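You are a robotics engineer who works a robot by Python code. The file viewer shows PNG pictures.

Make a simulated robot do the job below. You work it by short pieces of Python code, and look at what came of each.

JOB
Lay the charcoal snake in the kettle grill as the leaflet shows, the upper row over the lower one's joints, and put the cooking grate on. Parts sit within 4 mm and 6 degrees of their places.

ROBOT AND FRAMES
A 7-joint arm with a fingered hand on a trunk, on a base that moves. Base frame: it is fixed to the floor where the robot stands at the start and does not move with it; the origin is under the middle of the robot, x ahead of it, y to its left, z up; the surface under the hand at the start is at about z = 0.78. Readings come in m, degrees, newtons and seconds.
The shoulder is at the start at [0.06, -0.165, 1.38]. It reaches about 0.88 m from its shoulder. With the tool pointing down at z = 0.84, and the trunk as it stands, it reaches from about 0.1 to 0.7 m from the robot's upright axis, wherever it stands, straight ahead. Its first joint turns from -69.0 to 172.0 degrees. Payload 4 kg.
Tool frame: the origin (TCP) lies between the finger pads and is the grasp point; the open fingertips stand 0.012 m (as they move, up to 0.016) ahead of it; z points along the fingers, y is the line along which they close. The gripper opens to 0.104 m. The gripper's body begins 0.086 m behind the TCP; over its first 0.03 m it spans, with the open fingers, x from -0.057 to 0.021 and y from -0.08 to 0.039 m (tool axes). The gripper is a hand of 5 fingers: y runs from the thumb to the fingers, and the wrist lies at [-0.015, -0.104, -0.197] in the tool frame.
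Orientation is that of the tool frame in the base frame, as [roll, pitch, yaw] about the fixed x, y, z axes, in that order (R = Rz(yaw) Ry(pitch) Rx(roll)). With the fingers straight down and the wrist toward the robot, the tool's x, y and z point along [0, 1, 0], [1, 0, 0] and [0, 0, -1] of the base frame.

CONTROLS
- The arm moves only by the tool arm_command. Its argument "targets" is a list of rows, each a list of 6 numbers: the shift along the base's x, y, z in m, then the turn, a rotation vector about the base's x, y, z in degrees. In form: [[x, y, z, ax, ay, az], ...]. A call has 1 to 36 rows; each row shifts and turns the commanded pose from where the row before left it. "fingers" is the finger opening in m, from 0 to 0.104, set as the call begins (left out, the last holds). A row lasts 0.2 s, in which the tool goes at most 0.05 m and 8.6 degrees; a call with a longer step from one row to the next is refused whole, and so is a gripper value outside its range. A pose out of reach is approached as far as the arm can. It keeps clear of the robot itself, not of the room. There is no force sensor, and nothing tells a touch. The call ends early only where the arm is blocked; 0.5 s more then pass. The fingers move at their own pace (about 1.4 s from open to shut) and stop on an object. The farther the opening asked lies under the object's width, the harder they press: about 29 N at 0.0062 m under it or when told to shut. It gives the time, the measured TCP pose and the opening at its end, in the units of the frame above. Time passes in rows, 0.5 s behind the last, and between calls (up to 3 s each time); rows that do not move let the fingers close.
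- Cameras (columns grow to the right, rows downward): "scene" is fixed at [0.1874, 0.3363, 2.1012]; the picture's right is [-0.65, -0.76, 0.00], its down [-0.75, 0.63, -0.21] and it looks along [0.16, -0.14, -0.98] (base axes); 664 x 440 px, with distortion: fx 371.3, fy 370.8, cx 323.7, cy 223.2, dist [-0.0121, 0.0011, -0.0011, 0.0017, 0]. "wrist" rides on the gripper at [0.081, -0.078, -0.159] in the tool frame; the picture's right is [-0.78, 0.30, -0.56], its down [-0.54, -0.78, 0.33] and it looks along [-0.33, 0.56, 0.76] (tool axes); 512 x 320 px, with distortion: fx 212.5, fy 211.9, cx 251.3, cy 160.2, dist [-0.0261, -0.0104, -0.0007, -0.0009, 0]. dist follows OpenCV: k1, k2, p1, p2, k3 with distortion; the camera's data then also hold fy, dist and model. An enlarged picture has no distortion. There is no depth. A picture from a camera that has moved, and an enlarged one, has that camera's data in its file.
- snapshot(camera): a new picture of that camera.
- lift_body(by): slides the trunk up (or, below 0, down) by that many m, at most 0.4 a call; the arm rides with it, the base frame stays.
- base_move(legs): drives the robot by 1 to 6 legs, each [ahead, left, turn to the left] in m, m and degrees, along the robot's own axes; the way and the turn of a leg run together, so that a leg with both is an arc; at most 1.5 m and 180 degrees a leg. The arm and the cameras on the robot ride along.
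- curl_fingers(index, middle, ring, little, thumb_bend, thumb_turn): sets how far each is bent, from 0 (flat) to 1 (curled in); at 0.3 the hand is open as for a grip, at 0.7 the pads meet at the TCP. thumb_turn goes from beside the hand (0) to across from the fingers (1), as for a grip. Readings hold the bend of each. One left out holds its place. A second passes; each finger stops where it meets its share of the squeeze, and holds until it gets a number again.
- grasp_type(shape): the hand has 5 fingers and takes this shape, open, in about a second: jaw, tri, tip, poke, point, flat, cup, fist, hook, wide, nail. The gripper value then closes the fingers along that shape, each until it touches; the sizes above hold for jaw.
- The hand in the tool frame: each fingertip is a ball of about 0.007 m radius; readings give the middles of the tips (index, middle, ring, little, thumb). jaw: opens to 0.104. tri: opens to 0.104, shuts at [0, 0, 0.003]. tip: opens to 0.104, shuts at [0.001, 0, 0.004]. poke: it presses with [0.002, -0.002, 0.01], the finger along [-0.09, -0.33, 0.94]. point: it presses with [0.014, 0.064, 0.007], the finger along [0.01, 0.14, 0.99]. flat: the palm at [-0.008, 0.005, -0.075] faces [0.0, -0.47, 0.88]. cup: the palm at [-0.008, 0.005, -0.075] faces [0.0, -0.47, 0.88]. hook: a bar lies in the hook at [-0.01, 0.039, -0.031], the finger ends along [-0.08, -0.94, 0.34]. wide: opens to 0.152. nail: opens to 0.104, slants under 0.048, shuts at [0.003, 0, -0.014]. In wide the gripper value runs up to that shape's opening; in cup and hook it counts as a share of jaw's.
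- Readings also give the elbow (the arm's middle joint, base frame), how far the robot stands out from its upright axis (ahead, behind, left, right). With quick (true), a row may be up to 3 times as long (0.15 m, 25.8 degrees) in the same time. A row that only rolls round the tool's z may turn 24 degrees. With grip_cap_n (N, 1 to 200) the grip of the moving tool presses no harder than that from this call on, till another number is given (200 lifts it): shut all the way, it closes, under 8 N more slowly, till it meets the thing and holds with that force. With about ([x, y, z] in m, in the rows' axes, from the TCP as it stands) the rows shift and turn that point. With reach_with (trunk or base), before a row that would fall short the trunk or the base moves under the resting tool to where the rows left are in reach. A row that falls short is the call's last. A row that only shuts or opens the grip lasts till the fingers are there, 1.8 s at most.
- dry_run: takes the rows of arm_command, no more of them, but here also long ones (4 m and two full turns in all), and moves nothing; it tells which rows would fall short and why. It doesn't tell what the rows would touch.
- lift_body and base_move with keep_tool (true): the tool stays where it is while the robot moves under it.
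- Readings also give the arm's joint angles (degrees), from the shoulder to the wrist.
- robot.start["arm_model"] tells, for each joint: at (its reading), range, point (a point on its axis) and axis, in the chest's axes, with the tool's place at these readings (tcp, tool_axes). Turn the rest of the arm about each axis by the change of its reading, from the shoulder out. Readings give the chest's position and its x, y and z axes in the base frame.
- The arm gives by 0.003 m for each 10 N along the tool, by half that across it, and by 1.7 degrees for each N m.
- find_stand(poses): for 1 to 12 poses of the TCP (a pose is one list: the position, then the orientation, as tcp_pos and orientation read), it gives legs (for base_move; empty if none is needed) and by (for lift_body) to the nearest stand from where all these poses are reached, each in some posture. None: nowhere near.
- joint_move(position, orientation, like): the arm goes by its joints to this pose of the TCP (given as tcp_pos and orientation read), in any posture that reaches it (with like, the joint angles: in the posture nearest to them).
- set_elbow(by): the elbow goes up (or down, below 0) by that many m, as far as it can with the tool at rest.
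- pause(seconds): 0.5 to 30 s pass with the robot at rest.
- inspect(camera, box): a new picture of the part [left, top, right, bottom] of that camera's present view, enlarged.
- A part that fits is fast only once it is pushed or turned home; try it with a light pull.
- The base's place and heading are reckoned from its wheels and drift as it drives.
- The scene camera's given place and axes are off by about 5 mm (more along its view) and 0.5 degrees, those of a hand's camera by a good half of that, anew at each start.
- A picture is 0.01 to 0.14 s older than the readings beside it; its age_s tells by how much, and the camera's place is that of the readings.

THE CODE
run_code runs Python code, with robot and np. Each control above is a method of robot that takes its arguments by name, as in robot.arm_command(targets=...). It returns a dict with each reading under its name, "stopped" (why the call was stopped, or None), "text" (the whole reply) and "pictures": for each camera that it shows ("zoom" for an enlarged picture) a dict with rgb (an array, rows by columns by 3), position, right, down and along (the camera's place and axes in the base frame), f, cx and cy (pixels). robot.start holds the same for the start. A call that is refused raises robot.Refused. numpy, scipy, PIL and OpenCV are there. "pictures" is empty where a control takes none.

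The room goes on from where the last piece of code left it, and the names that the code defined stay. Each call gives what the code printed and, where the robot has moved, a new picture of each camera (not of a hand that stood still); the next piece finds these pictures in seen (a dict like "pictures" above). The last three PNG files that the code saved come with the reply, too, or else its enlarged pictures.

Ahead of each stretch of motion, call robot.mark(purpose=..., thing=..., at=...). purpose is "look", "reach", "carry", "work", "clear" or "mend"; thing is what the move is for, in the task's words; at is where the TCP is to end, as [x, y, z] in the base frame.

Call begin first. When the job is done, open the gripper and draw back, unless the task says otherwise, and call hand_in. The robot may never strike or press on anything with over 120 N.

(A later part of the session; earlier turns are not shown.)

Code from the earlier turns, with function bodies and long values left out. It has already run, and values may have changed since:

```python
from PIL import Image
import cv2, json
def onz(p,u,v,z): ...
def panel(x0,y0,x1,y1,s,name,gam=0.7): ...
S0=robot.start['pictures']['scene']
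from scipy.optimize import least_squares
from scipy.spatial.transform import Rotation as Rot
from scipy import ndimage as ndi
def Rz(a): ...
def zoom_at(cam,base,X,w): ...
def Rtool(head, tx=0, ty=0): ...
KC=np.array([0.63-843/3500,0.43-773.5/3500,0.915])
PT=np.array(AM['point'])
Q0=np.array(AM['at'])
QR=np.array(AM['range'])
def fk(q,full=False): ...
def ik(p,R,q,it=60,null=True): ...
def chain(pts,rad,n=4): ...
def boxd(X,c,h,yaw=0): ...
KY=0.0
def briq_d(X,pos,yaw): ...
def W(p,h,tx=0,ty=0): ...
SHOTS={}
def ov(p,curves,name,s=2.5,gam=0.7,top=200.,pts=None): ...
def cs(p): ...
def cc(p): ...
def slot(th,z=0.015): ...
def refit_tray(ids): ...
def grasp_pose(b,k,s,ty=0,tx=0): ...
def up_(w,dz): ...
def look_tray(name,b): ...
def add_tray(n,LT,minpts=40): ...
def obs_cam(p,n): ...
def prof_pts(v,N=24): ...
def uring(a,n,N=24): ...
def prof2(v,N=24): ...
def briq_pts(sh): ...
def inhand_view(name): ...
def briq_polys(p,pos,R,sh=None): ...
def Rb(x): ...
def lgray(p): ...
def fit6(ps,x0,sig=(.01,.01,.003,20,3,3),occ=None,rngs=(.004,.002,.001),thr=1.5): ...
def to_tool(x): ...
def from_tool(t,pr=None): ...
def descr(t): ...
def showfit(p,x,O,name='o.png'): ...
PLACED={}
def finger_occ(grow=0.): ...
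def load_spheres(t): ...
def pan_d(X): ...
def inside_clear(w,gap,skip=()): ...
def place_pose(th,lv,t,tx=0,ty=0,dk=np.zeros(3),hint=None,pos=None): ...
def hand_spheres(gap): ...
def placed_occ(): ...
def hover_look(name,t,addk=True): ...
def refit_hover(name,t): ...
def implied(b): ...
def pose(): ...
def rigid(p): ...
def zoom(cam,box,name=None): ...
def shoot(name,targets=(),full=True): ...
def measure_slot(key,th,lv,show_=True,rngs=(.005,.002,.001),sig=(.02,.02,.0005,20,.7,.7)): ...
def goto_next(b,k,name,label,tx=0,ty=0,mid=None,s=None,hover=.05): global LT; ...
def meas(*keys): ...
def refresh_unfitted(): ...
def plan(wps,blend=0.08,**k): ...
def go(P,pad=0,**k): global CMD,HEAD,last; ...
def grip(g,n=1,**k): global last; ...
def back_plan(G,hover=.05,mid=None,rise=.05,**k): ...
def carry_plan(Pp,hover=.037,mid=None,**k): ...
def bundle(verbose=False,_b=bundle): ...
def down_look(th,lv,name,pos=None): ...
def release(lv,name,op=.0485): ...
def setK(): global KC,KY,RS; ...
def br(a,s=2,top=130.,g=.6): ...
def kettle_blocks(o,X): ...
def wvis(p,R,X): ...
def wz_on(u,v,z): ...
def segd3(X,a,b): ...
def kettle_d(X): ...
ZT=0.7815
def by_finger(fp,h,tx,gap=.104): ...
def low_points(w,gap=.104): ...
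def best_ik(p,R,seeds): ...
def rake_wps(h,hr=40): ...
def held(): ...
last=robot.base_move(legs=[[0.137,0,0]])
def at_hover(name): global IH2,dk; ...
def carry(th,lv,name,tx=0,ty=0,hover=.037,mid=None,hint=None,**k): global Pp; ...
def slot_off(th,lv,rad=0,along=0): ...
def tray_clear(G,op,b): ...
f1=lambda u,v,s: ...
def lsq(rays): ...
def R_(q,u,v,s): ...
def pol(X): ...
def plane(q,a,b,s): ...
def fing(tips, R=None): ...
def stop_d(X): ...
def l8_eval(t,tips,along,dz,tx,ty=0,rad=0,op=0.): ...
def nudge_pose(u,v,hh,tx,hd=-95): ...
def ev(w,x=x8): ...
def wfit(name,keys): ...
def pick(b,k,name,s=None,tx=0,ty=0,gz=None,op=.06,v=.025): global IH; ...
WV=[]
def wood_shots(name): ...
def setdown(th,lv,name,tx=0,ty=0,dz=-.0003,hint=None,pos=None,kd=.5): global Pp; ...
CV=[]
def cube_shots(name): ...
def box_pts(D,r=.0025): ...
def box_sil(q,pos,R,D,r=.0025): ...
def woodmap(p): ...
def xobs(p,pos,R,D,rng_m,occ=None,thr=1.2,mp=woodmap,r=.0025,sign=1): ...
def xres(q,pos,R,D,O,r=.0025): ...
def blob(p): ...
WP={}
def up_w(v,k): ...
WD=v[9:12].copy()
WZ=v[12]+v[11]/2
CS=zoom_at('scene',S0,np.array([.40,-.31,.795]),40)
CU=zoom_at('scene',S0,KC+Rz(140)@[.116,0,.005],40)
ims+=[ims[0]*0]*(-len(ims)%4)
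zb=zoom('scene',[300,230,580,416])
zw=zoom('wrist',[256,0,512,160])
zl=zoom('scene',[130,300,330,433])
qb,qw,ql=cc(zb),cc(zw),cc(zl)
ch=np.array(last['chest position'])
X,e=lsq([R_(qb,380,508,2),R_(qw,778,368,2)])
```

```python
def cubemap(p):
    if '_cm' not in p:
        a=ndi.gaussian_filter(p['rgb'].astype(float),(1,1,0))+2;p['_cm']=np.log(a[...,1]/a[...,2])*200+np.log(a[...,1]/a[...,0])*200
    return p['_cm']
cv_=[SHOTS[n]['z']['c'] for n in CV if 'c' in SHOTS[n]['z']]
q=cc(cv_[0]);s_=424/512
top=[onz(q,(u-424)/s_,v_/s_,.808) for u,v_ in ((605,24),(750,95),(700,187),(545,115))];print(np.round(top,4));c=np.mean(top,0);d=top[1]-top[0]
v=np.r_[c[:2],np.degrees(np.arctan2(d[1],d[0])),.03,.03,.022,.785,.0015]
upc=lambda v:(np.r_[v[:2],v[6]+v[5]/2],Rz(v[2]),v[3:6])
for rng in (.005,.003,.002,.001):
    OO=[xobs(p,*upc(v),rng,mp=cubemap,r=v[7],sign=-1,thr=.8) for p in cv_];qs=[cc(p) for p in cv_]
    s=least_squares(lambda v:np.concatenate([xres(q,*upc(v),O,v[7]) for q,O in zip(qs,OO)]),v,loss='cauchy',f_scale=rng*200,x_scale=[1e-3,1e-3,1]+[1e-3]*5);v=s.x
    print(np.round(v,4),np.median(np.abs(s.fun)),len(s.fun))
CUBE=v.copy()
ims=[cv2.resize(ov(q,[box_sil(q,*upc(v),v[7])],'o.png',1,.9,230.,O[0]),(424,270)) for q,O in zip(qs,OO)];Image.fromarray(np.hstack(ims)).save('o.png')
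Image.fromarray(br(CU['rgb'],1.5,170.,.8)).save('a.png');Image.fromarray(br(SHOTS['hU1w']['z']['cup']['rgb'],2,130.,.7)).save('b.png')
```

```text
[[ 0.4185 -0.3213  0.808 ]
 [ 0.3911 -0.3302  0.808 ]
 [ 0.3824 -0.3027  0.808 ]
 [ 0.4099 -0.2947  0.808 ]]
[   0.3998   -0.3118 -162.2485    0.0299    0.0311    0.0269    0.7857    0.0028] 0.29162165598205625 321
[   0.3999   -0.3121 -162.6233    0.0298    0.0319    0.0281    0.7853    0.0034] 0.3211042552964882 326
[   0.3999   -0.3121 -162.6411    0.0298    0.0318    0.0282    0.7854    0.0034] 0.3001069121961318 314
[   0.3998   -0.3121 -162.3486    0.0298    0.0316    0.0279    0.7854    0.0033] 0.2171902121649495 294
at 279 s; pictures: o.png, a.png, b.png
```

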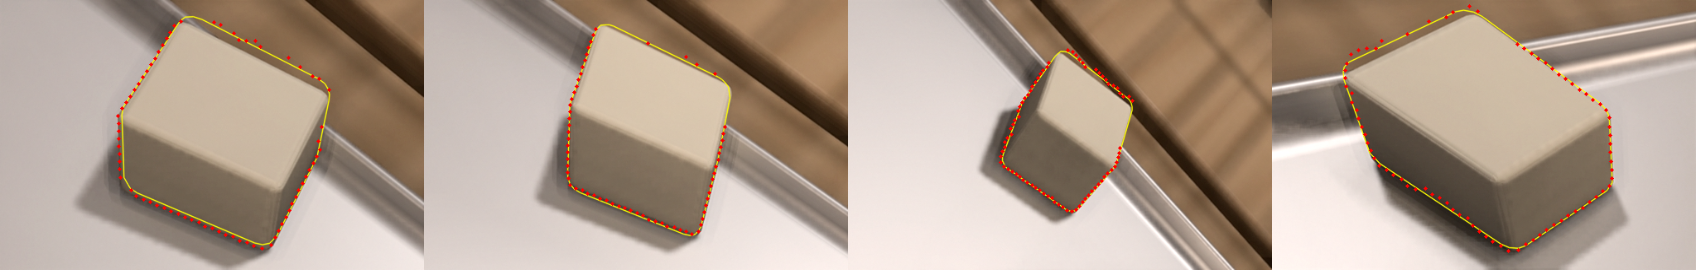

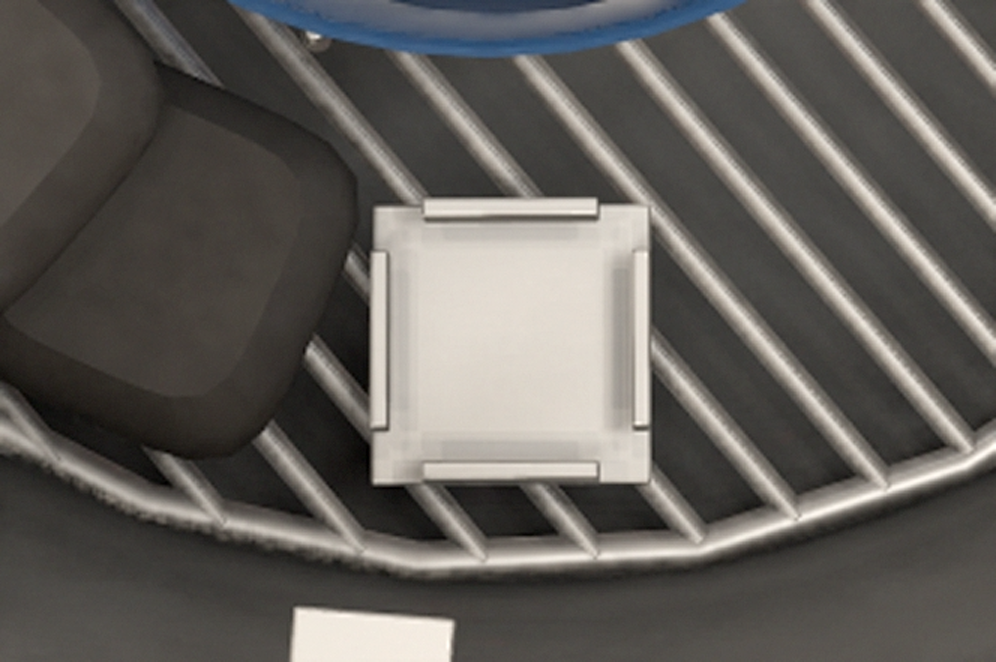

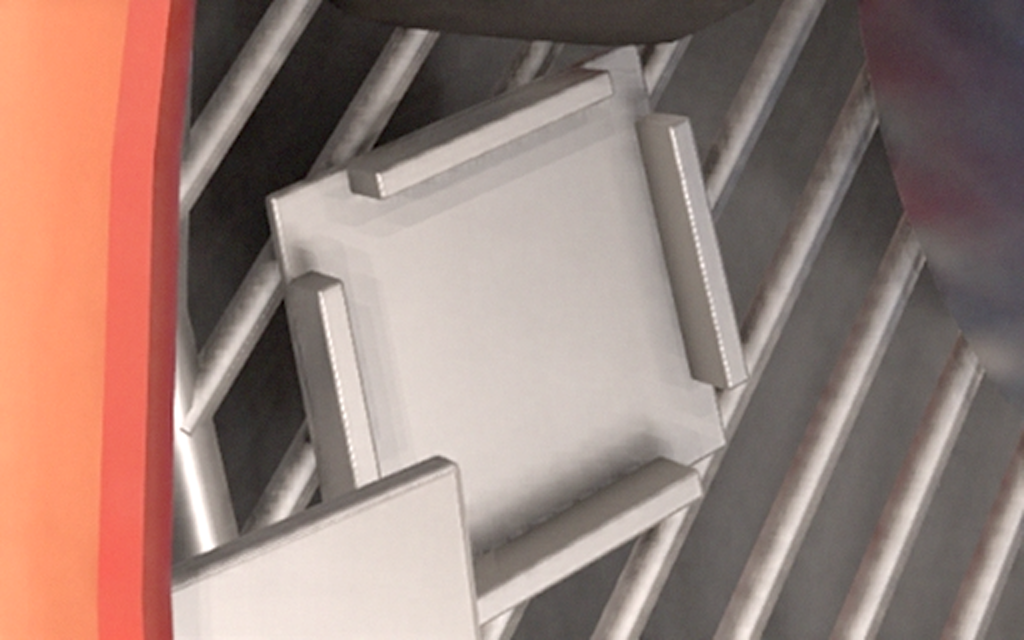

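```python
def cube_mix(p):
    if '_cx' not in p:
        a=ndi.gaussian_filter(p['rgb'].astype(float),(1,1,0));p['_cx']=a[...,2]
    return p['_cx']
v=np.r_[.4002,-.3115,-162.3,.03,.03,.026,.7853,.0015]
for rng in (.0015,.001,.0007):
    OO=[xobs(p,*upc(v),rng,mp=cube_mix,r=v[7],sign=0,thr=2.5) for p in cv_];qs=[cc(p) for p in cv_]
    s=least_squares(lambda v:np.concatenate([xres(q,*upc(v),O,v[7]) for q,O in zip(qs,OO)]),v,loss='cauchy',f_scale=.3,x_scale=[1e-3,1e-3,1]+[1e-3]*5);v=s.x
    print(np.round(v,4),np.median(np.abs(s.fun)),len(s.fun))
CUBE=v.copy()
ims=[cv2.resize(ov(q,[box_sil(q,*upc(v),v[7])],'o.png',1,.9,230.,O[0]),(424,270)) for q,O in zip(qs,OO)];Image.fromarray(np.hstack(ims)).save('o.png')
qs_,qw_=cc(CU),cc(SHOTS['hU1w']['z']['cup']);cf=lambda X:np.round(Rz(140+KY).T@(X-KC)*1e3,1)
for n,a,b in (('plate outer/L1',(373,484),(275,200)),('plate inner/L1',(375,207),(635,47)),('plate inner/free',(649,206),(725,443)),('L1 wall outer end in',(386,429),(383,197)),('L1 wall inner end in',(386,251),(611,93)),('inner wall L1 end in',(425,214),(673,127)),('inner wall free end in',(598,214),(728,387)),('outer wall L1 end in',(424,463),(342,285))):
    X,e=lsq([R_(qs_,*a,1.5),R_(qw_,*b,2)]);print(n,cf(X),e)
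for uv in ((386,340),(635,340),(510,214),(510,463)): print(uv,cf(onz(qs_,*f1(*uv,1.5),KC[2]+.008)))
```

```text
[   0.3998   -0.3117 -162.287     0.0299    0.03      0.027     0.7847    0.002 ] 0.17558502978715362 358
[   0.3997   -0.3116 -162.2745    0.0298    0.0303    0.0269    0.785     0.0021] 0.17266313395991972 351
[   0.3998   -0.3116 -162.2803    0.0298    0.0301    0.0269    0.785     0.002 ] 0.11429203748345891 343
plate outer/L1 [135.  -18.8   1.8] [np.float64(0.13), np.float64(0.13)]
plate inner/L1 [ 97.5 -18.5   1.3] [np.float64(0.15), np.float64(0.15)]
plate inner/free [97.3 18.8  0.6] [np.float64(0.11), np.float64(0.11)]
L1 wall outer end in [128.2 -16.9   9.7] [np.float64(0.28), np.float64(0.28)]
L1 wall inner end in [104.2 -16.8   8.3] [np.float64(0.02), np.float64(0.02)]
inner wall L1 end in [ 99.1 -11.7   9. ] [np.float64(0.18), np.float64(0.18)]
inner wall free end in [99.2 11.9  8.2] [np.float64(0.16), np.float64(0.16)]
outer wall L1 end in [132.9 -11.6   9.2] [np.float64(0.06), np.float64(0.06)]
(386, 340) [116.2 -16.8   8. ]
(635, 340) [116.4  17.    8. ]
(510, 214) [99.2  0.   8. ]
(510, 463) [132.9   0.    8. ]
at 279 s; pictures: o.png
```

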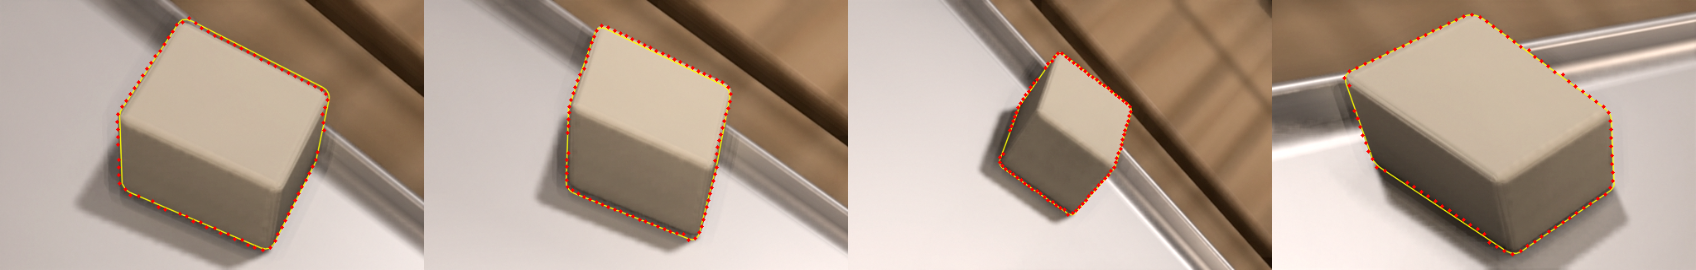

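```python
from scipy.optimize import fsolve
_FL={}
def finger_link(y):
    y=round(y,4)
    if y not in _FL:
        f=lambda v:np.array([.028,-.078])+sum(l*np.array([np.sin(v[0]-i*v[1]),np.cos(v[0]-i*v[1])]) for i,l in enumerate((.0487,.0252,.0151)))-[y,.0037]
        a,b=fsolve(f,[.37,.53]);p=np.array([.028,-.078]);pts=[p]
        for i,l in enumerate((.0487,.0252,.0151)): p=p+l*np.array([np.sin(a-i*b),np.cos(a-i*b)]);pts.append(p)
        _FL[y]=pts[::-1]
    return _FL[y]
_hs_old=hand_spheres if '_hs_old' not in globals() else _hs_old
_HS={}
def hand2(gap):
    g=round(gap,4)
    if g not in _HS:
        S=_hs_old(g);pts=finger_link(g/2+.007);F=[]
        for x in (.0087,-.009): F+=chain([[x,*p] for p in pts],[.007,.0075,.0095,.012],4)
        _HS[g]=np.vstack([S[:10],F,S[28:]])
    return _HS[g]
print(np.round(finger_link(.031),4),np.round(finger_link(.021),4))
WOODP={}
def wood_slot(th): return np.r_[slot(th,.0600+.014),th+KY+90]
def cup_d(X):
    Y=(X-KC)@Rz(140+KY)-[.1161,0,0];d=boxd(Y,np.array([0,0,0.]),np.array([.019,.019,.0013]))
    for a in (0,90,180,270): d=np.minimum(d,boxd(Y,Rz(a)@[.018,0,.005],np.array([.001,.012,.004]),a))
    return d
def obst(w,gap,woods=(),S=None):
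    S=hand2(gap) if S is None else S;X=S[:,:3]@Rtool(*w[3:]).T+w[:3];r=S[:,3]
    o={'pan':(pan_d(X)-r).min(),'kettle':(kettle_d(X)-r).min(),'cup':(cup_d(X)-r).min()}
    for k,x in PLACED.items():
        if k[0] in 'LU' and np.linalg.norm(x[:2]-w[:2])<.13: o[k]=(briq_d(X,x[:3],x[3])-r).min()
    for th in woods: x=wood_slot(th);o['W%d'%th]=(boxd(X,x[:3],WD/2,x[3])-r).min()
    return {k:round(float(v)*1e3,1) for k,v in o.items()}
CUPC=KC+Rz(140+KY)@[.1161,0,.0013+.013]
def cube_pose(h,tx,ty,s,gz,c=CUPC):
    R=Rtool(h,tx,ty);return W(c+[0,0,gz]+Rz(h)@[0,s,0]-R@[0,0,.0035],h,tx,ty)
res_=[]
for h in (50,140,-40,-130):
    b=[]
    for tx in (-12,-8,-4,0,4,8,12):
        for ty in (-20,-15,-10,-5,0,5,10,15,20):
            for s in (-.004,0,.004):
                gz=.009-.021*abs(np.sin(np.radians(tx)))-.009*abs(np.sin(np.radians(ty)))
                o=obst(cube_pose(h+KY,tx,ty,s,gz),.033,(100,));m=min(o.values());b.append((m,tx,ty,s,round(gz,4),{k:v for k,v in o.items() if v<m+3}))
    b.sort(key=lambda t:-t[0]);print(h)
    for t in b[:5]: print('   ',t)
```

```text
[[ 0.031   0.0037]
 [ 0.0409 -0.0077]
 [ 0.0453 -0.0325]
 [ 0.028  -0.078 ]] [[ 0.021   0.0037]
 [ 0.0321 -0.0065]
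 [ 0.0394 -0.0307]
 [ 0.028  -0.078 ]]
50
    (-5.4, -12, -5, 0.004, np.float64(0.0038), {'kettle': -3.0, 'L1': -5.4})
    (-5.6, -12, 0, 0.004, np.float64(0.0046), {'L1': -5.6})
    (-5.8, -8, -10, 0.004, np.float64(0.0045), {'L1': -5.8})
    (-6.0, -8, -5, 0.004, np.float64(0.0053), {'L1': -6.0})
    (-6.1, -8, 0, 0.004, np.float64(0.0061), {'L1': -6.1})
140
    (-6.9, -12, -5, -0.004, np.float64(0.0038), {'pan': -6.9})
    (-6.9, -12, 0, 0.004, np.float64(0.0046), {'pan': -6.9})
    (-6.9, -12, 5, 0, np.float64(0.0038), {'pan': -6.9, 'W100': -5.3})
    (-7.0, -12, -5, 0, np.float64(0.0038), {'pan': -7.0})
    (-7.0, -12, 0, -0.004, np.float64(0.0046), {'pan': -7.0, 'W100': -4.6})
-40
    (-8.2, 12, -15, -0.004, np.float64(0.0023), {'pan': -8.2})
    (-8.3, 0, -10, -0.004, np.float64(0.0074), {'pan': -8.3})
    (-8.3, 12, -20, -0.004, np.float64(0.0016), {'pan': -8.3})
    (-8.4, 0, -15, -0.004, np.float64(0.0067), {'pan': -8.4})
    (-8.4, 12, -10, -0.004, np.float64(0.0031), {'pan': -8.4})
-130
    (-2.2, 12, -5, -0.004, np.float64(0.0038), {'cup': -1.8, 'L1': -2.2})
    (-2.3, 8, 0, -0.004, np.float64(0.0061), {'kettle': -2.3, 'L1': -2.2})
    (-2.4, 4, 0, -0.004, np.float64(0.0075), {'kettle': -1.8, 'L1': -2.4})
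    (-2.5, 8, -5, -0.004, np.float64(0.0053), {'L1': -2.5})
    (-2.6, 12, -10, -0.004, np.float64(0.0031), {'cup': -2.6, 'L1': -2.6})
at 279 s; pictures: none, as the robot has not moved
```

```python
def wood_pose(c,h,tx=0,ty=0,gz=.003,s=0):
    R=Rtool(h,tx,ty);return W(np.array(c[:3])+[0,0,gz]+Rz(h)@[0,s,0]-R@[0,0,.0035],h,tx,ty)
for th,woods in ((100,()),(40,(100,)),(-20,(100,40))):
    for dh,gap in ((-90,.057),(0,.037),(-180,.037)):
        for tx,ty in ((0,0),(-8,0),(8,0),(0,12),(-8,12)):
            o=obst(wood_pose(wood_slot(th),th+dh+KY,tx,ty),gap,woods);m=min(o,key=o.get);print(f'({th},{th+dh},{tx},{ty}) {m} {o[m]}',end='; ')
        print()
qq=np.array(Q0,float);best=0
for e4 in (2,5,10,20,30,40):
    qq[3]=e4;pt=fk(qq,True)[3];print(e4,np.linalg.norm(pt[5]-pt[1]),end='; ')
print();print(QR.tolist())
```

```text
(100,10,0,0) U2 9.6; (100,10,-8,0) U1 12.7; (100,10,8,0) U2 4.9; (100,10,0,12) U2 7.8; (100,10,-8,12) U2 12.5; 
(100,100,0,0) U1 10.6; (100,100,-8,0) U1 7.5; (100,100,8,0) kettle 6.7; (100,100,0,12) U1 9.1; (100,100,-8,12) U1 7.5; 
(100,-80,0,0) U1 10.5; (100,-80,-8,0) kettle 6.9; (100,-80,8,0) U1 7.2; (100,-80,0,12) U1 8.8; (100,-80,-8,12) kettle 6.5; 
(40,-50,0,0) U4 10.0; (40,-50,-8,0) U2 8.0; (40,-50,8,0) U4 5.5; (40,-50,0,12) U4 8.3; (40,-50,-8,12) U2 8.4; 
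(40,40,0,0) kettle -4.9; (40,40,-8,0) kettle 0.7; (40,40,8,0) kettle -10.2; (40,40,0,12) kettle -3.3; (40,40,-8,12) kettle 1.8; 
(40,-140,0,0) kettle -0.9; (40,-140,-8,0) kettle -4.9; (40,-140,8,0) kettle 4.0; (40,-140,0,12) kettle -2.3; (40,-140,-8,12) kettle -6.9; 
(-20,-110,0,0) U6 9.9; (-20,-110,-8,0) U4 7.5; (-20,-110,8,0) U6 5.3; (-20,-110,0,12) U6 8.1; (-20,-110,-8,12) U4 7.8; 
(-20,-20,0,0) kettle 10.9; (-20,-20,-8,0) U5 8.0; (-20,-20,8,0) kettle 6.7; (-20,-20,0,12) U5 9.2; (-20,-20,-8,12) U5 8.1; 
(-20,-200,0,0) U5 11.0; (-20,-200,-8,0) kettle 6.9; (-20,-200,8,0) U5 7.8; (-20,-200,0,12) U5 9.4; (-20,-200,-8,12) kettle 6.5; 
2 0.6605397047475983; 5 0.6610608077543315; 10 0.6609234010392037; 20 0.6568803862328001; 30 0.6478428092953261; 40 0.6338796519203446; 
[[-66.0, 170.0], [-23.0, 147.0], [-147.0, 147.0], [2.0, 144.0], [-164.0, 164.0], [-115.0, 115.0], [-172.0, 172.0]]
at 279 s; pictures: none, as the robot has not moved
```

```python
t=SHOTS['hU1']['tiles'];Image.fromarray(np.vstack([br(t[0]['rgb'],2,150.,.8),br(t[1]['rgb'],2,150.,.8)])).save('a.png')
t=SHOTS['hU2']['tiles'];Image.fromarray(np.vstack([br(t[1]['rgb'],2,150.,.8),br(t[2]['rgb'],2,150.,.8)])).save('b.png')
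ZG=zoom_at('scene',S0,np.array([.348,.592,.785]),170);Image.fromarray(br(ZG['rgb'],2,200.,.8)).save('o.png')
```

```text
at 279 s; pictures: a.png, b.png, o.png
```

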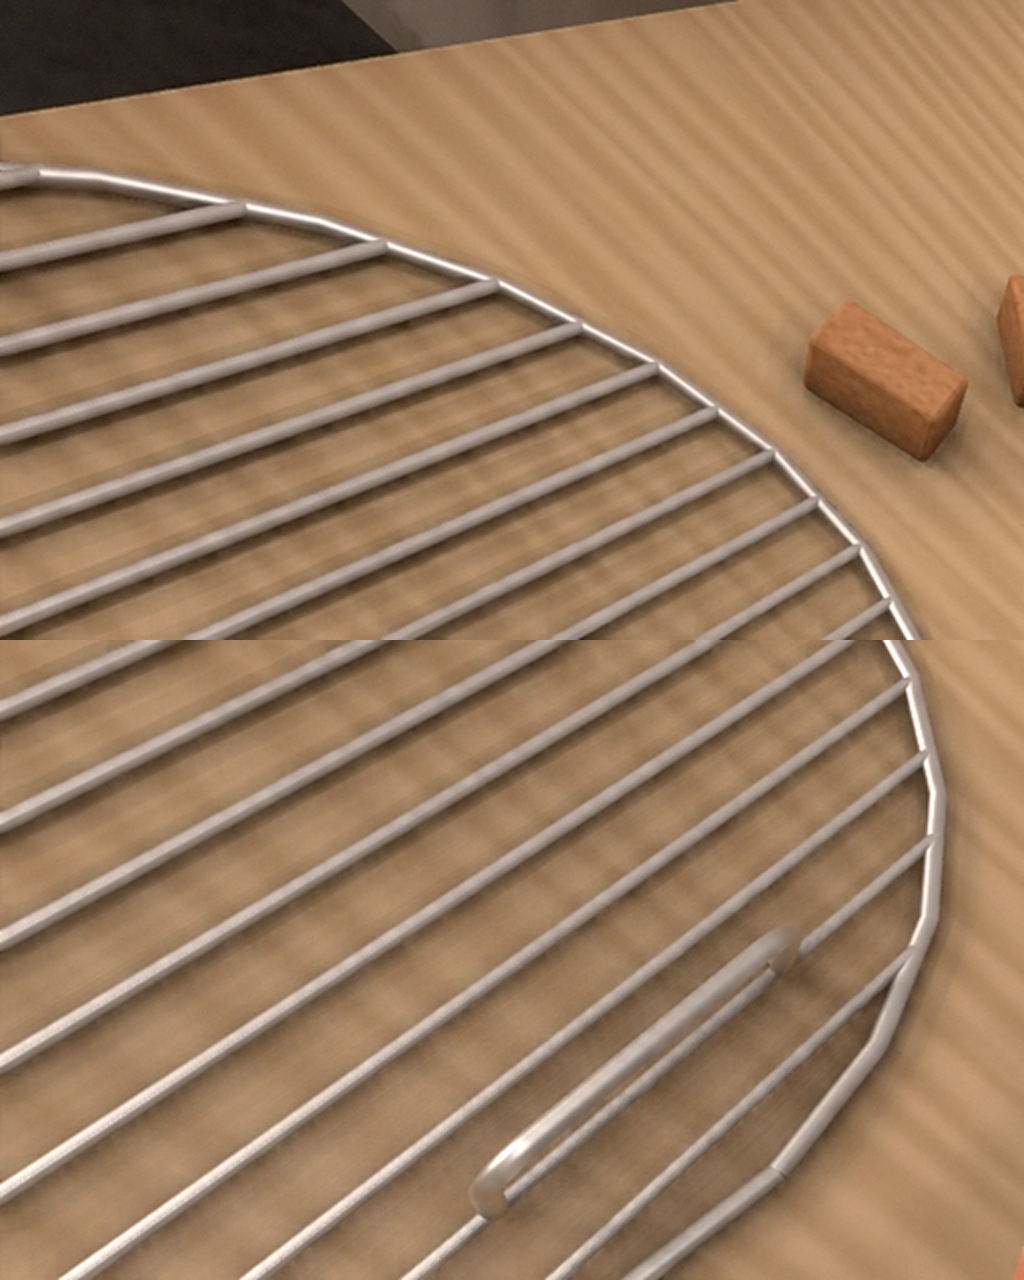

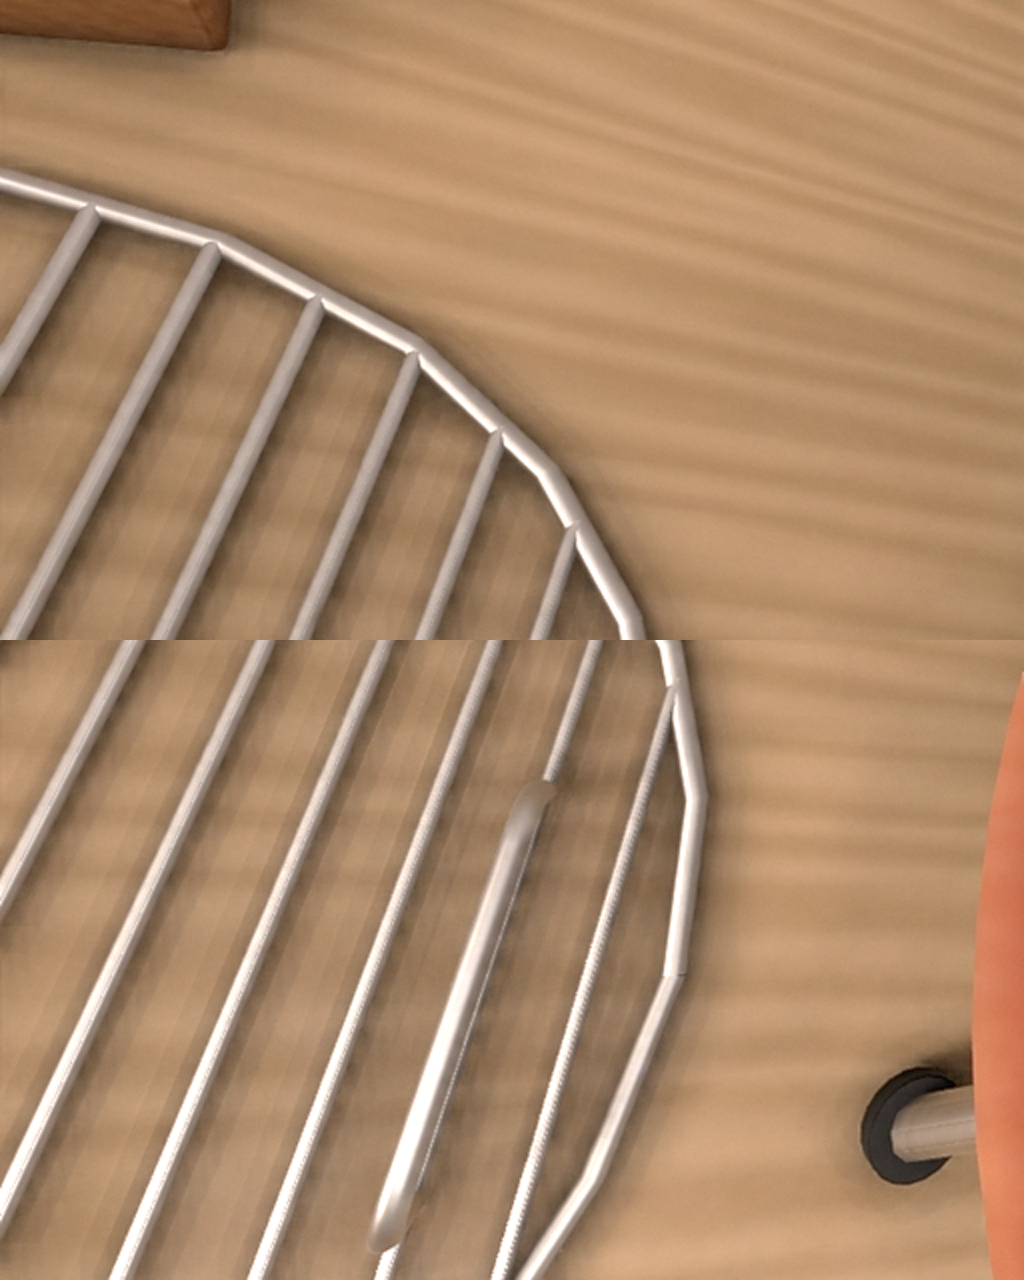

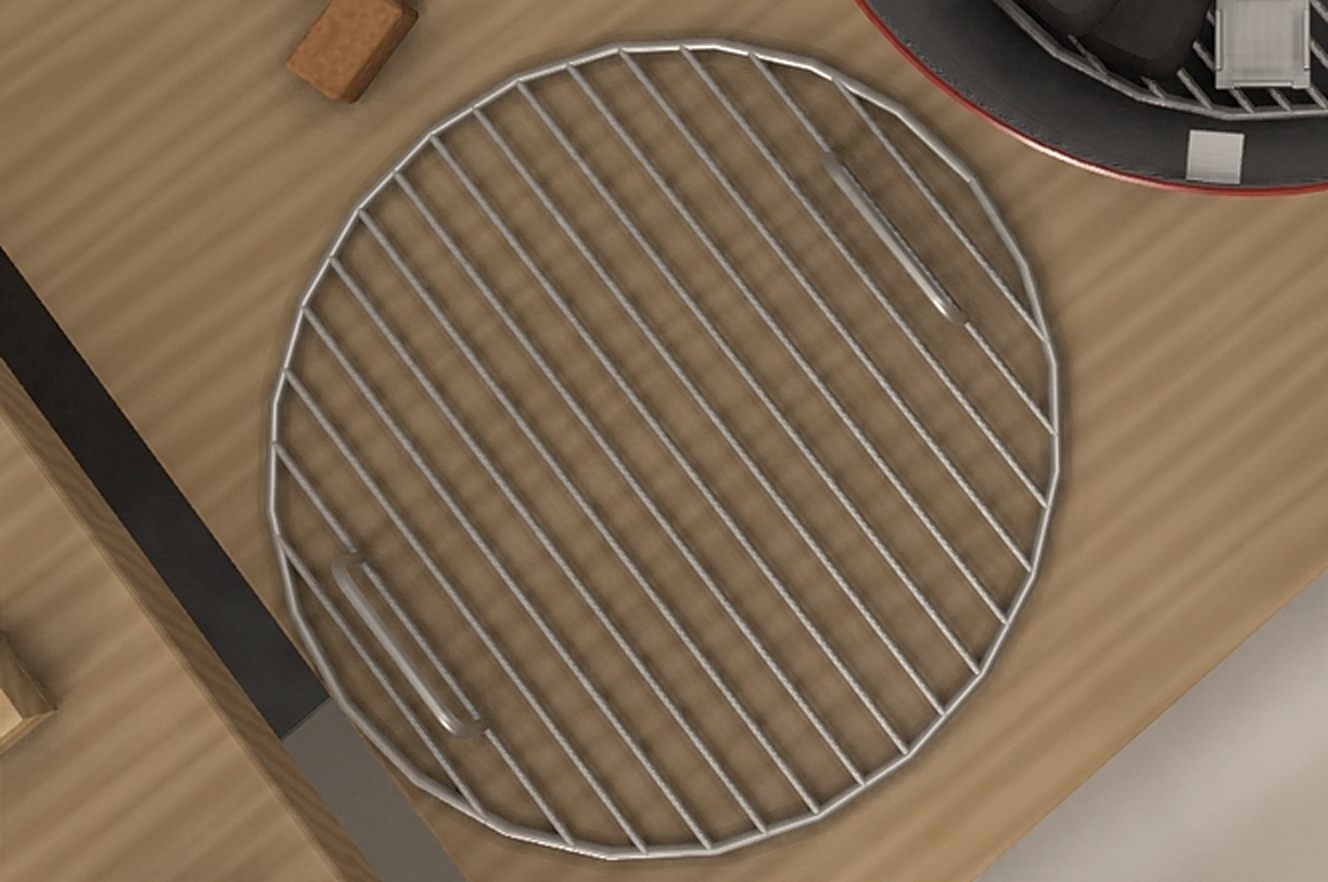

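```python
wc=lambda k:np.r_[WP[k][:2],WZ]
GC=np.array([.348,.592,.786])
POS={'w1':[wood_pose(wc('w1'),-39.9)],'U1':[wood_pose(wood_slot(100),-80),up_(wood_pose(wood_slot(100),-80),.1)],
'w0':[wood_pose(wc('w0'),-74.3)],'U3':[wood_pose(wood_slot(40),-50),up_(wood_pose(wood_slot(40),-50),.1)],
'w2':[wood_pose(wc('w2'),-11.9,-8,12)],'U5':[wood_pose(wood_slot(-20),-20,-8,12),up_(wood_pose(wood_slot(-20),-20,-8,12),.1)],
'cube':[cube_pose(-72.3,6,-3,-.004,.006,np.array([.3998,-.3116,.798]))],'cup':[cube_pose(-130,6,-3,-.004,.006),up_(cube_pose(-130,6,-3,-.004,.006),.15)],
'g':[W(GC,-90)],'gk':[W(KC+[0,0,.11],-90),W(KC+[0,0,.18],-90)]}
SEEDS=[np.array(q,float) for q in ([80,30,-115,85,-100,95,-20],[80,60,-120,120,-140,85,-40],[60,70,-70,120,-140,70,-100],[80,0,-100,50,-100,100,-20])]
def reach(w,st,seeds=SEEDS):
    bx,by,yw,cz=st;Rb_=Rz(yw);p=Rb_.T@(w[:3]-[bx,by,cz]);R=Rb_.T@Rtool(*w[3:]);d=np.linalg.norm(p+R@[-.0145,-.104,-.197]-PT[1])
    if d>.655: return -1,d,None
    b=(-1,d,None)
    for q in seeds:
        q,e=ik(p,R,q,35)
        if e<.0015:
            m=np.min(np.delete(np.r_[q-QR[:,0],QR[:,1]-q],3));m=min(m,abs(q[5]))
            if m>b[0]: b=(m,d,q)
            if m>12: break
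    return b
import time;t0=time.time()
for st in ([.03,.42,0,1.25],[.06,.44,0,1.22],[.10,.44,0,1.22],[.02,.42,20,1.24],[.04,.44,30,1.22],[.03,.45,45,1.22],[0,.42,0,1.25],[-.02,.42,15,1.25]):
    print(st,{k:[(int(r[0]),round(float(r[1]),2)) for r in [reach(w,st) for w in ws_]] for k,ws_ in POS.items()})
print(time.time()-t0)
```

```text
[0.03, 0.42, 0, 1.25] {'w1': [(-1, 0.66)], 'U1': [(11, 0.3), (11, 0.3)], 'w0': [(-1, 0.67)], 'U3': [(17, 0.33), (16, 0.33)], 'w2': [(-1, 0.76)], 'U5': [(10, 0.3), (8, 0.29)], 'cube': [(35, 0.62)], 'cup': [(10, 0.3), (7, 0.28)], 'g': [(1, 0.57)], 'gk': [(9, 0.29), (10, 0.3)]}
[0.06, 0.44, 0, 1.22] {'w1': [(11, 0.61)], 'U1': [(4, 0.26), (5, 0.27)], 'w0': [(2, 0.62)], 'U3': [(9, 0.29), (11, 0.3)], 'w2': [(-1, 0.71)], 'U5': [(5, 0.27), (5, 0.27)], 'cube': [(35, 0.61)], 'cup': [(1, 0.25), (2, 0.25)], 'g': [(3, 0.53)], 'gk': [(3, 0.26), (5, 0.27)]}
[0.1, 0.44, 0, 1.22] {'w1': [(13, 0.58)], 'U1': [(-1, 0.23), (0, 0.24)], 'w0': [(5, 0.6)], 'U3': [(2, 0.26), (4, 0.27)], 'w2': [(-1, 0.68)], 'U5': [(-1, 0.24), (-1, 0.24)], 'cube': [(32, 0.59)], 'cup': [(-1, 0.22), (-1, 0.22)], 'g': [(2, 0.51)], 'gk': [(-1, 0.22), (-1, 0.23)]}
[0.02, 0.42, 20, 1.24] {'w1': [(30, 0.61)], 'U1': [(1, 0.25), (2, 0.25)], 'w0': [(19, 0.62)], 'U3': [(7, 0.28), (5, 0.29)], 'w2': [(-1, 0.71)], 'U5': [(4, 0.27), (3, 0.26)], 'cube': [(17, 0.62)], 'cup': [(0, 0.25), (-1, 0.24)], 'g': [(18, 0.52)], 'gk': [(-1, 0.25), (-1, 0.25)]}
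[0.04, 0.44, 30, 1.22] {'w1': [(31, 0.54)], 'U1': [(-1, 0.19), (-1, 0.21)], 'w0': [(19, 0.56)], 'U3': [(-1, 0.23), (-1, 0.24)], 'w2': [(33, 0.65)], 'U5': [(2, 0.25), (2, 0.25)], 'cube': [(18, 0.63)], 'cup': [(-1, 0.19), (-1, 0.2)], 'g': [(21, 0.47)], 'gk': [(-1, 0.21), (-1, 0.22)]}
[0.03, 0.45, 45, 1.22] {'w1': [(31, 0.51)], 'U1': [(-1, 0.16), (-1, 0.18)], 'w0': [(19, 0.52)], 'U3': [(-1, 0.22), (-1, 0.23)], 'w2': [(31, 0.63)], 'U5': [(-1, 0.28), (-1, 0.28)], 'cube': [(-1, 0.67)], 'cup': [(-1, 0.18), (-1, 0.18)], 'g': [(21, 0.42)], 'gk': [(-1, 0.2), (-1, 0.22)]}
[0, 0.42, 0, 1.25] {'w1': [(-1, 0.68)], 'U1': [(16, 0.33), (16, 0.33)], 'w0': [(-1, 0.69)], 'U3': [(21, 0.36), (19, 0.36)], 'w2': [(-1, 0.78)], 'U5': [(15, 0.33), (13, 0.32)], 'cube': [(37, 0.63)], 'cup': [(15, 0.32), (12, 0.31)], 'g': [(1, 0.58)], 'gk': [(12, 0.32), (10, 0.33)]}
[-0.02, 0.42, 15, 1.25] {'w1': [(15, 0.65)], 'U1': [(11, 0.3), (11, 0.3)], 'w0': [(-1, 0.66)], 'U3': [(15, 0.34), (12, 0.34)], 'w2': [(-1, 0.76)], 'U5': [(13, 0.31), (11, 0.3)], 'cube': [(27, 0.64)], 'cup': [(10, 0.3), (8, 0.29)], 'g': [(16, 0.56)], 'gk': [(3, 0.3), (0, 0.3)]}
4.3043906688690186
at 279 s; pictures: none, as the robot has not moved
```

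```python
print(robot.dry_run(targets=[[0,0,.12,0,0,0]])['text'])
def swivel(sh,el,wr_):
    a=(wr_-sh)/np.linalg.norm(wr_-sh);e=el-sh;e=e-a*(e@a);r=np.cross(a,[0,0,1]);r/=np.linalg.norm(r);u=np.cross(r,a);return np.degrees(np.arctan2(e@u,e@r)),np.linalg.norm(e)
for k,d in SHOTS.items():
    if k[0] in 'ph' and k[-1] not in 'wc':
        r=d['r'];ch=np.array(r['chest position']);q=np.array(r['joint angles']);pt=fk(q,True)[3]+ch;s_=swivel(pt[1],np.array(r['elbow']),pt[5])
        print(k,np.round(q).astype(int).tolist(),'d %.2f sw %.0f r %.2f ch %.3f'%(np.linalg.norm(pt[5]-pt[1]),*s_,ch[2]),np.round(pt[3]-r['elbow'],3))
```

```text
every row is in reach
fingertips at the last pose, as now bent (base frame): [[0.383, 0.072, 1.082], [0.379, 0.088, 1.084], [0.413, 0.105, 1.152], [0.412, 0.117, 1.159], [0.443, 0.093, 1.084]]
p1 [80, 67, -122, 95, -153, 37, -87] d 0.48 sw 29 r 0.23 ch 1.302 [ 0.002 -0.002  0.002]
h1 [89, 8, -114, 119, -143, 73, -79] d 0.37 sw 12 r 0.28 ch 1.306 [-0.001  0.003  0.002]
p2 [61, 82, -107, 113, -163, 29, -106] d 0.40 sw 27 r 0.26 ch 1.300 [-0.001  0.001  0.001]
p2g [18, 75, -63, 105, -165, 28, -114] d 0.43 sw 19 r 0.25 ch 1.306 [-0.001 -0.     0.003]
hL2 [78, 2, -101, 103, -140, 94, -71] d 0.44 sw -3 r 0.24 ch 1.304 [0.003 0.002 0.001]
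p3 [67, 59, -105, 103, -152, 68, -69] d 0.44 sw 15 r 0.24 ch 1.303 [-0.001 -0.001  0.001]
p3g [62, 54, -105, 96, -156, 64, -65] d 0.47 sw 16 r 0.23 ch 1.303 [-0.     0.     0.004]
hL3 [79, -2, -100, 85, -131, 100, -57] d 0.51 sw 0 r 0.21 ch 1.302 [-0.002  0.006 -0.   ]
p4 [82, 53, -124, 74, -119, 71, -48] d 0.55 sw 32 r 0.18 ch 1.302 [-0.    -0.001  0.002]
p4g [75, 48, -124, 66, -119, 66, -47] d 0.57 sw 35 r 0.16 ch 1.302 [0.003 0.    0.   ]
hL4 [81, -4, -100, 71, -119, 107, -41] d 0.56 sw 2 r 0.18 ch 1.302 [0.002 0.005 0.003]
p5 [89, 77, -136, 114, -140, 78, -33] d 0.39 sw 31 r 0.26 ch 1.292 [-0.002 -0.     0.003]
p5g [73, 72, -127, 107, -143, 74, -28] d 0.42 sw 35 r 0.25 ch 1.297 [ 0.001 -0.001  0.002]
hL5 [86, -2, -106, 61, -100, 108, -22] d 0.59 sw 11 r 0.15 ch 1.300 [-0.002  0.003  0.002]
hL5b [82, -5, -103, 54, -104, 113, -21] d 0.61 sw 7 r 0.13 ch 1.308 [0.001 0.003 0.001]
p6 [86, 54, -127, 80, -88, 86, -5] d 0.53 sw 32 r 0.19 ch 1.292 [ 0.001 -0.004  0.005]
p6g [79, 50, -127, 72, -88, 81, -6] d 0.56 sw 35 r 0.18 ch 1.292 [ 0.002 -0.001  0.003]
hL6 [94, 2, -123, 61, -70, 100, -2] d 0.59 sw 29 r 0.15 ch 1.298 [0.002 0.008 0.004]
p7 [83, 57, -128, 113, -89, 80, 36] d 0.40 sw 26 r 0.26 ch 1.296 [0.002 0.    0.005]
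p7g [73, 53, -125, 104, -92, 76, 34] d 0.44 sw 27 r 0.25 ch 1.304 [0.001 0.    0.003]
hL7 [92, 15, -117, 72, -63, 99, 26] d 0.56 sw 22 r 0.18 ch 1.301 [0.002 0.002 0.005]
p8 [79, 23, -122, 53, -69, 92, 8] d 0.61 sw 29 r 0.13 ch 1.304 [0.001 0.001 0.002]
p8g [72, 18, -122, 41, -70, 90, 3] d 0.63 sw 29 r 0.10 ch 1.304 [0.001 0.001 0.004]
hL8 [92, 25, -118, 80, -47, 93, 47] d 0.53 sw 23 r 0.20 ch 1.306 [0.002 0.004 0.001]
pU1 [75, 68, -124, 119, -142, 86, -24] d 0.37 sw 26 r 0.27 ch 1.306 [ 0.001 -0.003  0.004]
pU1b [80, 68, -129, 121, -141, 86, -23] d 0.36 sw 27 r 0.27 ch 1.298 [-0.001 -0.001  0.004]
pU1bg [69, 62, -126, 112, -144, 81, -19] d 0.40 sw 31 r 0.26 ch 1.305 [-0.002 -0.001  0.004]
hU1 [90, 5, -110, 113, -135, 81, -72] d 0.40 sw 12 r 0.26 ch 1.302 [0.004 0.002 0.   ]
pU2 [76, 84, -129, 122, -150, 79, -31] d 0.36 sw 34 r 0.28 ch 1.299 [-0.001 -0.003  0.   ]
pU2g [64, 77, -124, 114, -153, 75, -25] d 0.39 sw 40 r 0.27 ch 1.301 [-0.002  0.003 -0.001]
hU2 [89, -2, -104, 95, -125, 94, -60] d 0.47 sw 9 r 0.23 ch 1.296 [0.001 0.002 0.   ]
pU3 [76, 70, -131, 128, -140, 91, -9] d 0.33 sw 30 r 0.28 ch 1.298 [-0.004 -0.003  0.001]
pU3g [66, 64, -128, 119, -143, 86, -5] d 0.37 sw 33 r 0.27 ch 1.305 [0.    0.002 0.001]
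hU3 [87, -4, -102, 79, -119, 103, -49] d 0.53 sw 6 r 0.19 ch 1.300 [0.003 0.002 0.005]
pU4 [77, 56, -126, 121, -137, 88, -18] d 0.36 sw 23 r 0.28 ch 1.304 [-0.003  0.001  0.002]
pU4g [71, 52, -126, 113, -140, 84, -16] d 0.40 sw 25 r 0.26 ch 1.304 [ 0.001 -0.004  0.002]
hU4 [94, -2, -108, 69, -97, 103, -32] d 0.57 sw 17 r 0.17 ch 1.276 [0.004 0.004 0.   ]
pU5 [85, 44, -125, 86, -77, 87, 18] d 0.51 sw 28 r 0.21 ch 1.287 [0.003 0.002 0.001]
pU5g [78, 39, -125, 77, -79, 82, 15] d 0.54 sw 31 r 0.19 ch 1.296 [ 0.    -0.     0.002]
hU5 [95, -2, -121, 61, -77, 102, -13] d 0.59 sw 30 r 0.15 ch 1.304 [ 0.002  0.002 -0.001]
pU6 [79, 37, -120, 76, -66, 82, 29] d 0.55 sw 25 r 0.18 ch 1.314 [ 0.004 -0.001  0.002]
pU6g [74, 34, -120, 69, -67, 80, 26] d 0.57 sw 27 r 0.17 ch 1.307 [-0.    -0.001 -0.   ]
hU6 [96, 10, -120, 68, -64, 102, 10] d 0.57 sw 26 r 0.17 ch 1.305 [-0.001  0.004  0.002]
pU7 [83, 48, -125, 96, -69, 75, 34] d 0.47 sw 27 r 0.23 ch 1.304 [ 0.    -0.002  0.002]
pU7g [76, 44, -125, 89, -70, 71, 30] d 0.50 sw 29 r 0.22 ch 1.304 [-0.002 -0.     0.002]
hU7 [94, 27, -114, 83, -56, 94, 36] d 0.52 sw 19 r 0.20 ch 1.307 [ 0.001 -0.     0.002]
at 279 s; pictures: scene, wrist
```

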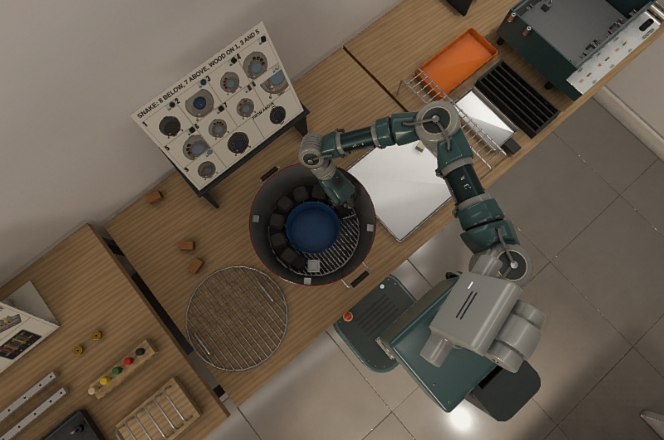

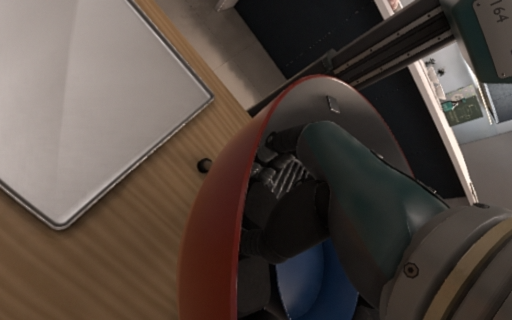

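```python
def ik_sw(p,R,sw,q):
    def f(q):
        pp,RR,ax,pt=fk(q,True);return np.r_[(p-pp)*100,30*Rot.from_matrix(R@RR.T).as_rotvec(),(swivel(pt[1],pt[3],pt[5])[0]-sw)*.1]
    s=least_squares(f,q,max_nfev=25,method='lm');return s.x,np.linalg.norm(s.fun)
def arm_clear(q,st):
    pt=fk(q,True)[3]@Rz(st[2]).T+[st[0],st[1],st[3]];S=np.array(chain([pt[1],pt[3],pt[5]],[.06,.06,.045],10));return (kettle_d(S[:,:3])-S[:,3]).min()
def rep(w,st,sws=(0,15,30)):
    bx,by,yw,cz=st;Rb_=Rz(yw);p=Rb_.T@(w[:3]-[bx,by,cz]);R=Rb_.T@Rtool(*w[3:]);d=np.linalg.norm(p+R@[-.0145,-.104,-.197]-PT[1])
    if d>.655: return f'far{d:.2f}'
    q,e=ik(p,R,SEEDS[0],30);o=[]
    for sw in sws:
        q,e=ik_sw(p,R,sw,q);mm=np.minimum(q-QR[:,0],QR[:,1]-q);mm[3]=QR[3,1]-q[3];o.append(f'{mm.min():.0f}j{mm.argmin()+1}/{arm_clear(q,st)*100:.0f}' if e<.05 else 'x')
    return f'{d:.2f} '+' '.join(o)
POS={'w0L':wood_pose(wc('w0'),-74.3,0,20),'w0W':wood_pose(wc('w0'),15.7),'w1W':wood_pose(wc('w1'),-39.9,-5,15),'w1L':wood_pose(wc('w1'),50.1),
'U3':wood_pose(wood_slot(40),-50,0,20),'U1-80':wood_pose(wood_slot(100),-80,-5,15),'U1+10':wood_pose(wood_slot(100),10),'U5':wood_pose(wood_slot(-20),-20,-8,12),'w2':wood_pose(wc('w2'),-11.9,-8,12),
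'cube':cube_pose(-72.3,6,-3,-.004,.006,np.array([.3998,-.3116,.798])),'cup':cube_pose(-130,6,-3,-.004,.006),'cuph':up_(cube_pose(-130,6,-3,-.004,.006),.15),'g':W(GC,-90),'gk':W(KC+[0,0,.11],-90)}
for st in ([-.04,.45,15,1.26],[-.05,.47,22,1.27],[-.03,.46,10,1.27],[.04,.45,38,1.24]):
    print(st)
    for k,w in POS.items(): print('   ',k,rep(w,st))
```

```text
[-0.04, 0.45, 15, 1.26]
    w0L 0.61 24j2/1 22j2/4 19j3/7
    w0W 0.55 17j5/-3 22j5/-1 20j3/2
    w1W 0.62 14j5/-1 25j5/1 21j3/3
    w1L 0.63 -22j7/-3 -23j7/-1 -29j7/0
    U3 0.30 12j4/10 12j4/11 -9j3/11
    U1-80 0.27 -12j6/9 1j6/10 6j4/10
    U1+10 0.22 -4j4/11 -20j3/11 -32j3/11
    U5 0.35 8j3/9 18j5/11 13j5/13
    w2 far0.77
    cube far0.67
    cup 0.32 6j6/6 14j4/6 2j3/6
    cuph 0.30 -3j6/17 10j6/20 -4j3/20
    g 0.55 12j6/1 20j2/5 14j2/10
    gk 0.32 -7j6/13 6j6/15 -10j3/15
[-0.05, 0.47, 22, 1.27]
    w0L 0.60 24j6/1 30j6/4 20j3/7
    w0W 0.54 14j5/-2 18j5/-0 20j3/2
    w1W 0.60 11j5/-1 22j5/2 22j3/4
    w1L 0.62 -109j5/-2 -94j5/-1 -74j5/1
    U3 0.30 11j4/10 11j4/11 11j4/11
    U1-80 0.26 -11j6/9 1j6/10 2j3/10
    U1+10 0.23 -3j4/11 -3j4/11 -3j4/11
    U5 0.36 22j5/9 19j5/12 12j5/13
    w2 far0.76
    cube far0.70
    cup 0.31 6j6/6 13j4/6 -12j3/6
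    cuph 0.29 -4j6/18 -15j3/21 -28j3/21
    g 0.53 12j6/2 22j6/6 15j3/11
    gk 0.32 -5j6/14 8j6/15 14j4/15
[-0.03, 0.46, 10, 1.27]
    w0L 0.62 19j2/2 17j2/4 13j2/7
    w0W 0.56 16j5/-2 22j5/-0 19j3/2
    w1W 0.62 13j5/-1 24j2/2 19j3/4
    w1L 0.63 -104j5/-2 -88j5/-1 -68j5/0
    U3 0.31 13j4/11 13j4/11 -2j3/11
    U1-80 0.28 -12j6/9 1j6/10 7j4/10
    U1+10 0.23 -3j4/11 -3j4/11 -20j3/11
    U5 0.35 -15j3/9 16j5/12 11j5/13
    w2 far0.78
    cube far0.68
    cup 0.32 7j6/6 15j4/6 6j3/6
    cuph 0.30 -2j6/18 10j6/21 3j3/21
    g 0.56 12j6/2 15j2/6 10j2/10
    gk 0.32 -6j6/14 7j6/15 -2j3/15
[0.04, 0.45, 38, 1.24]
    w0L 0.49 10j6/-0 18j6/5 18j3/10
    w0W 0.43 5j5/-3 8j5/0 10j5/4
    w1W 0.49 9j5/-2 19j5/2 19j3/6
    w1L 0.50 20j7/-3 33j7/-1 22j3/2
    U3 0.18 -11j4/9 -11j4/11 -11j4/11
    U1-80 0.14 -18j4/8 -18j4/9 -18j4/10
    U1+10 0.12 -23j4/10 -23j4/11 -23j4/11
    U5 0.27 -5j2/9 -2j2/11 2j2/13
    w2 0.64 18j5/-0 27j5/2 32j3/3
    cube far0.66
    cup 0.19 -10j4/6 -10j4/6 -10j4/6
    cuph 0.17 -13j4/14 -13j4/15 -13j4/15
    g 0.45 14j6/3 26j6/8 13j3/12
    gk 0.20 -9j6/13 -8j4/15 -8j4/15
at 279 s; pictures: none, as the robot has not moved
```

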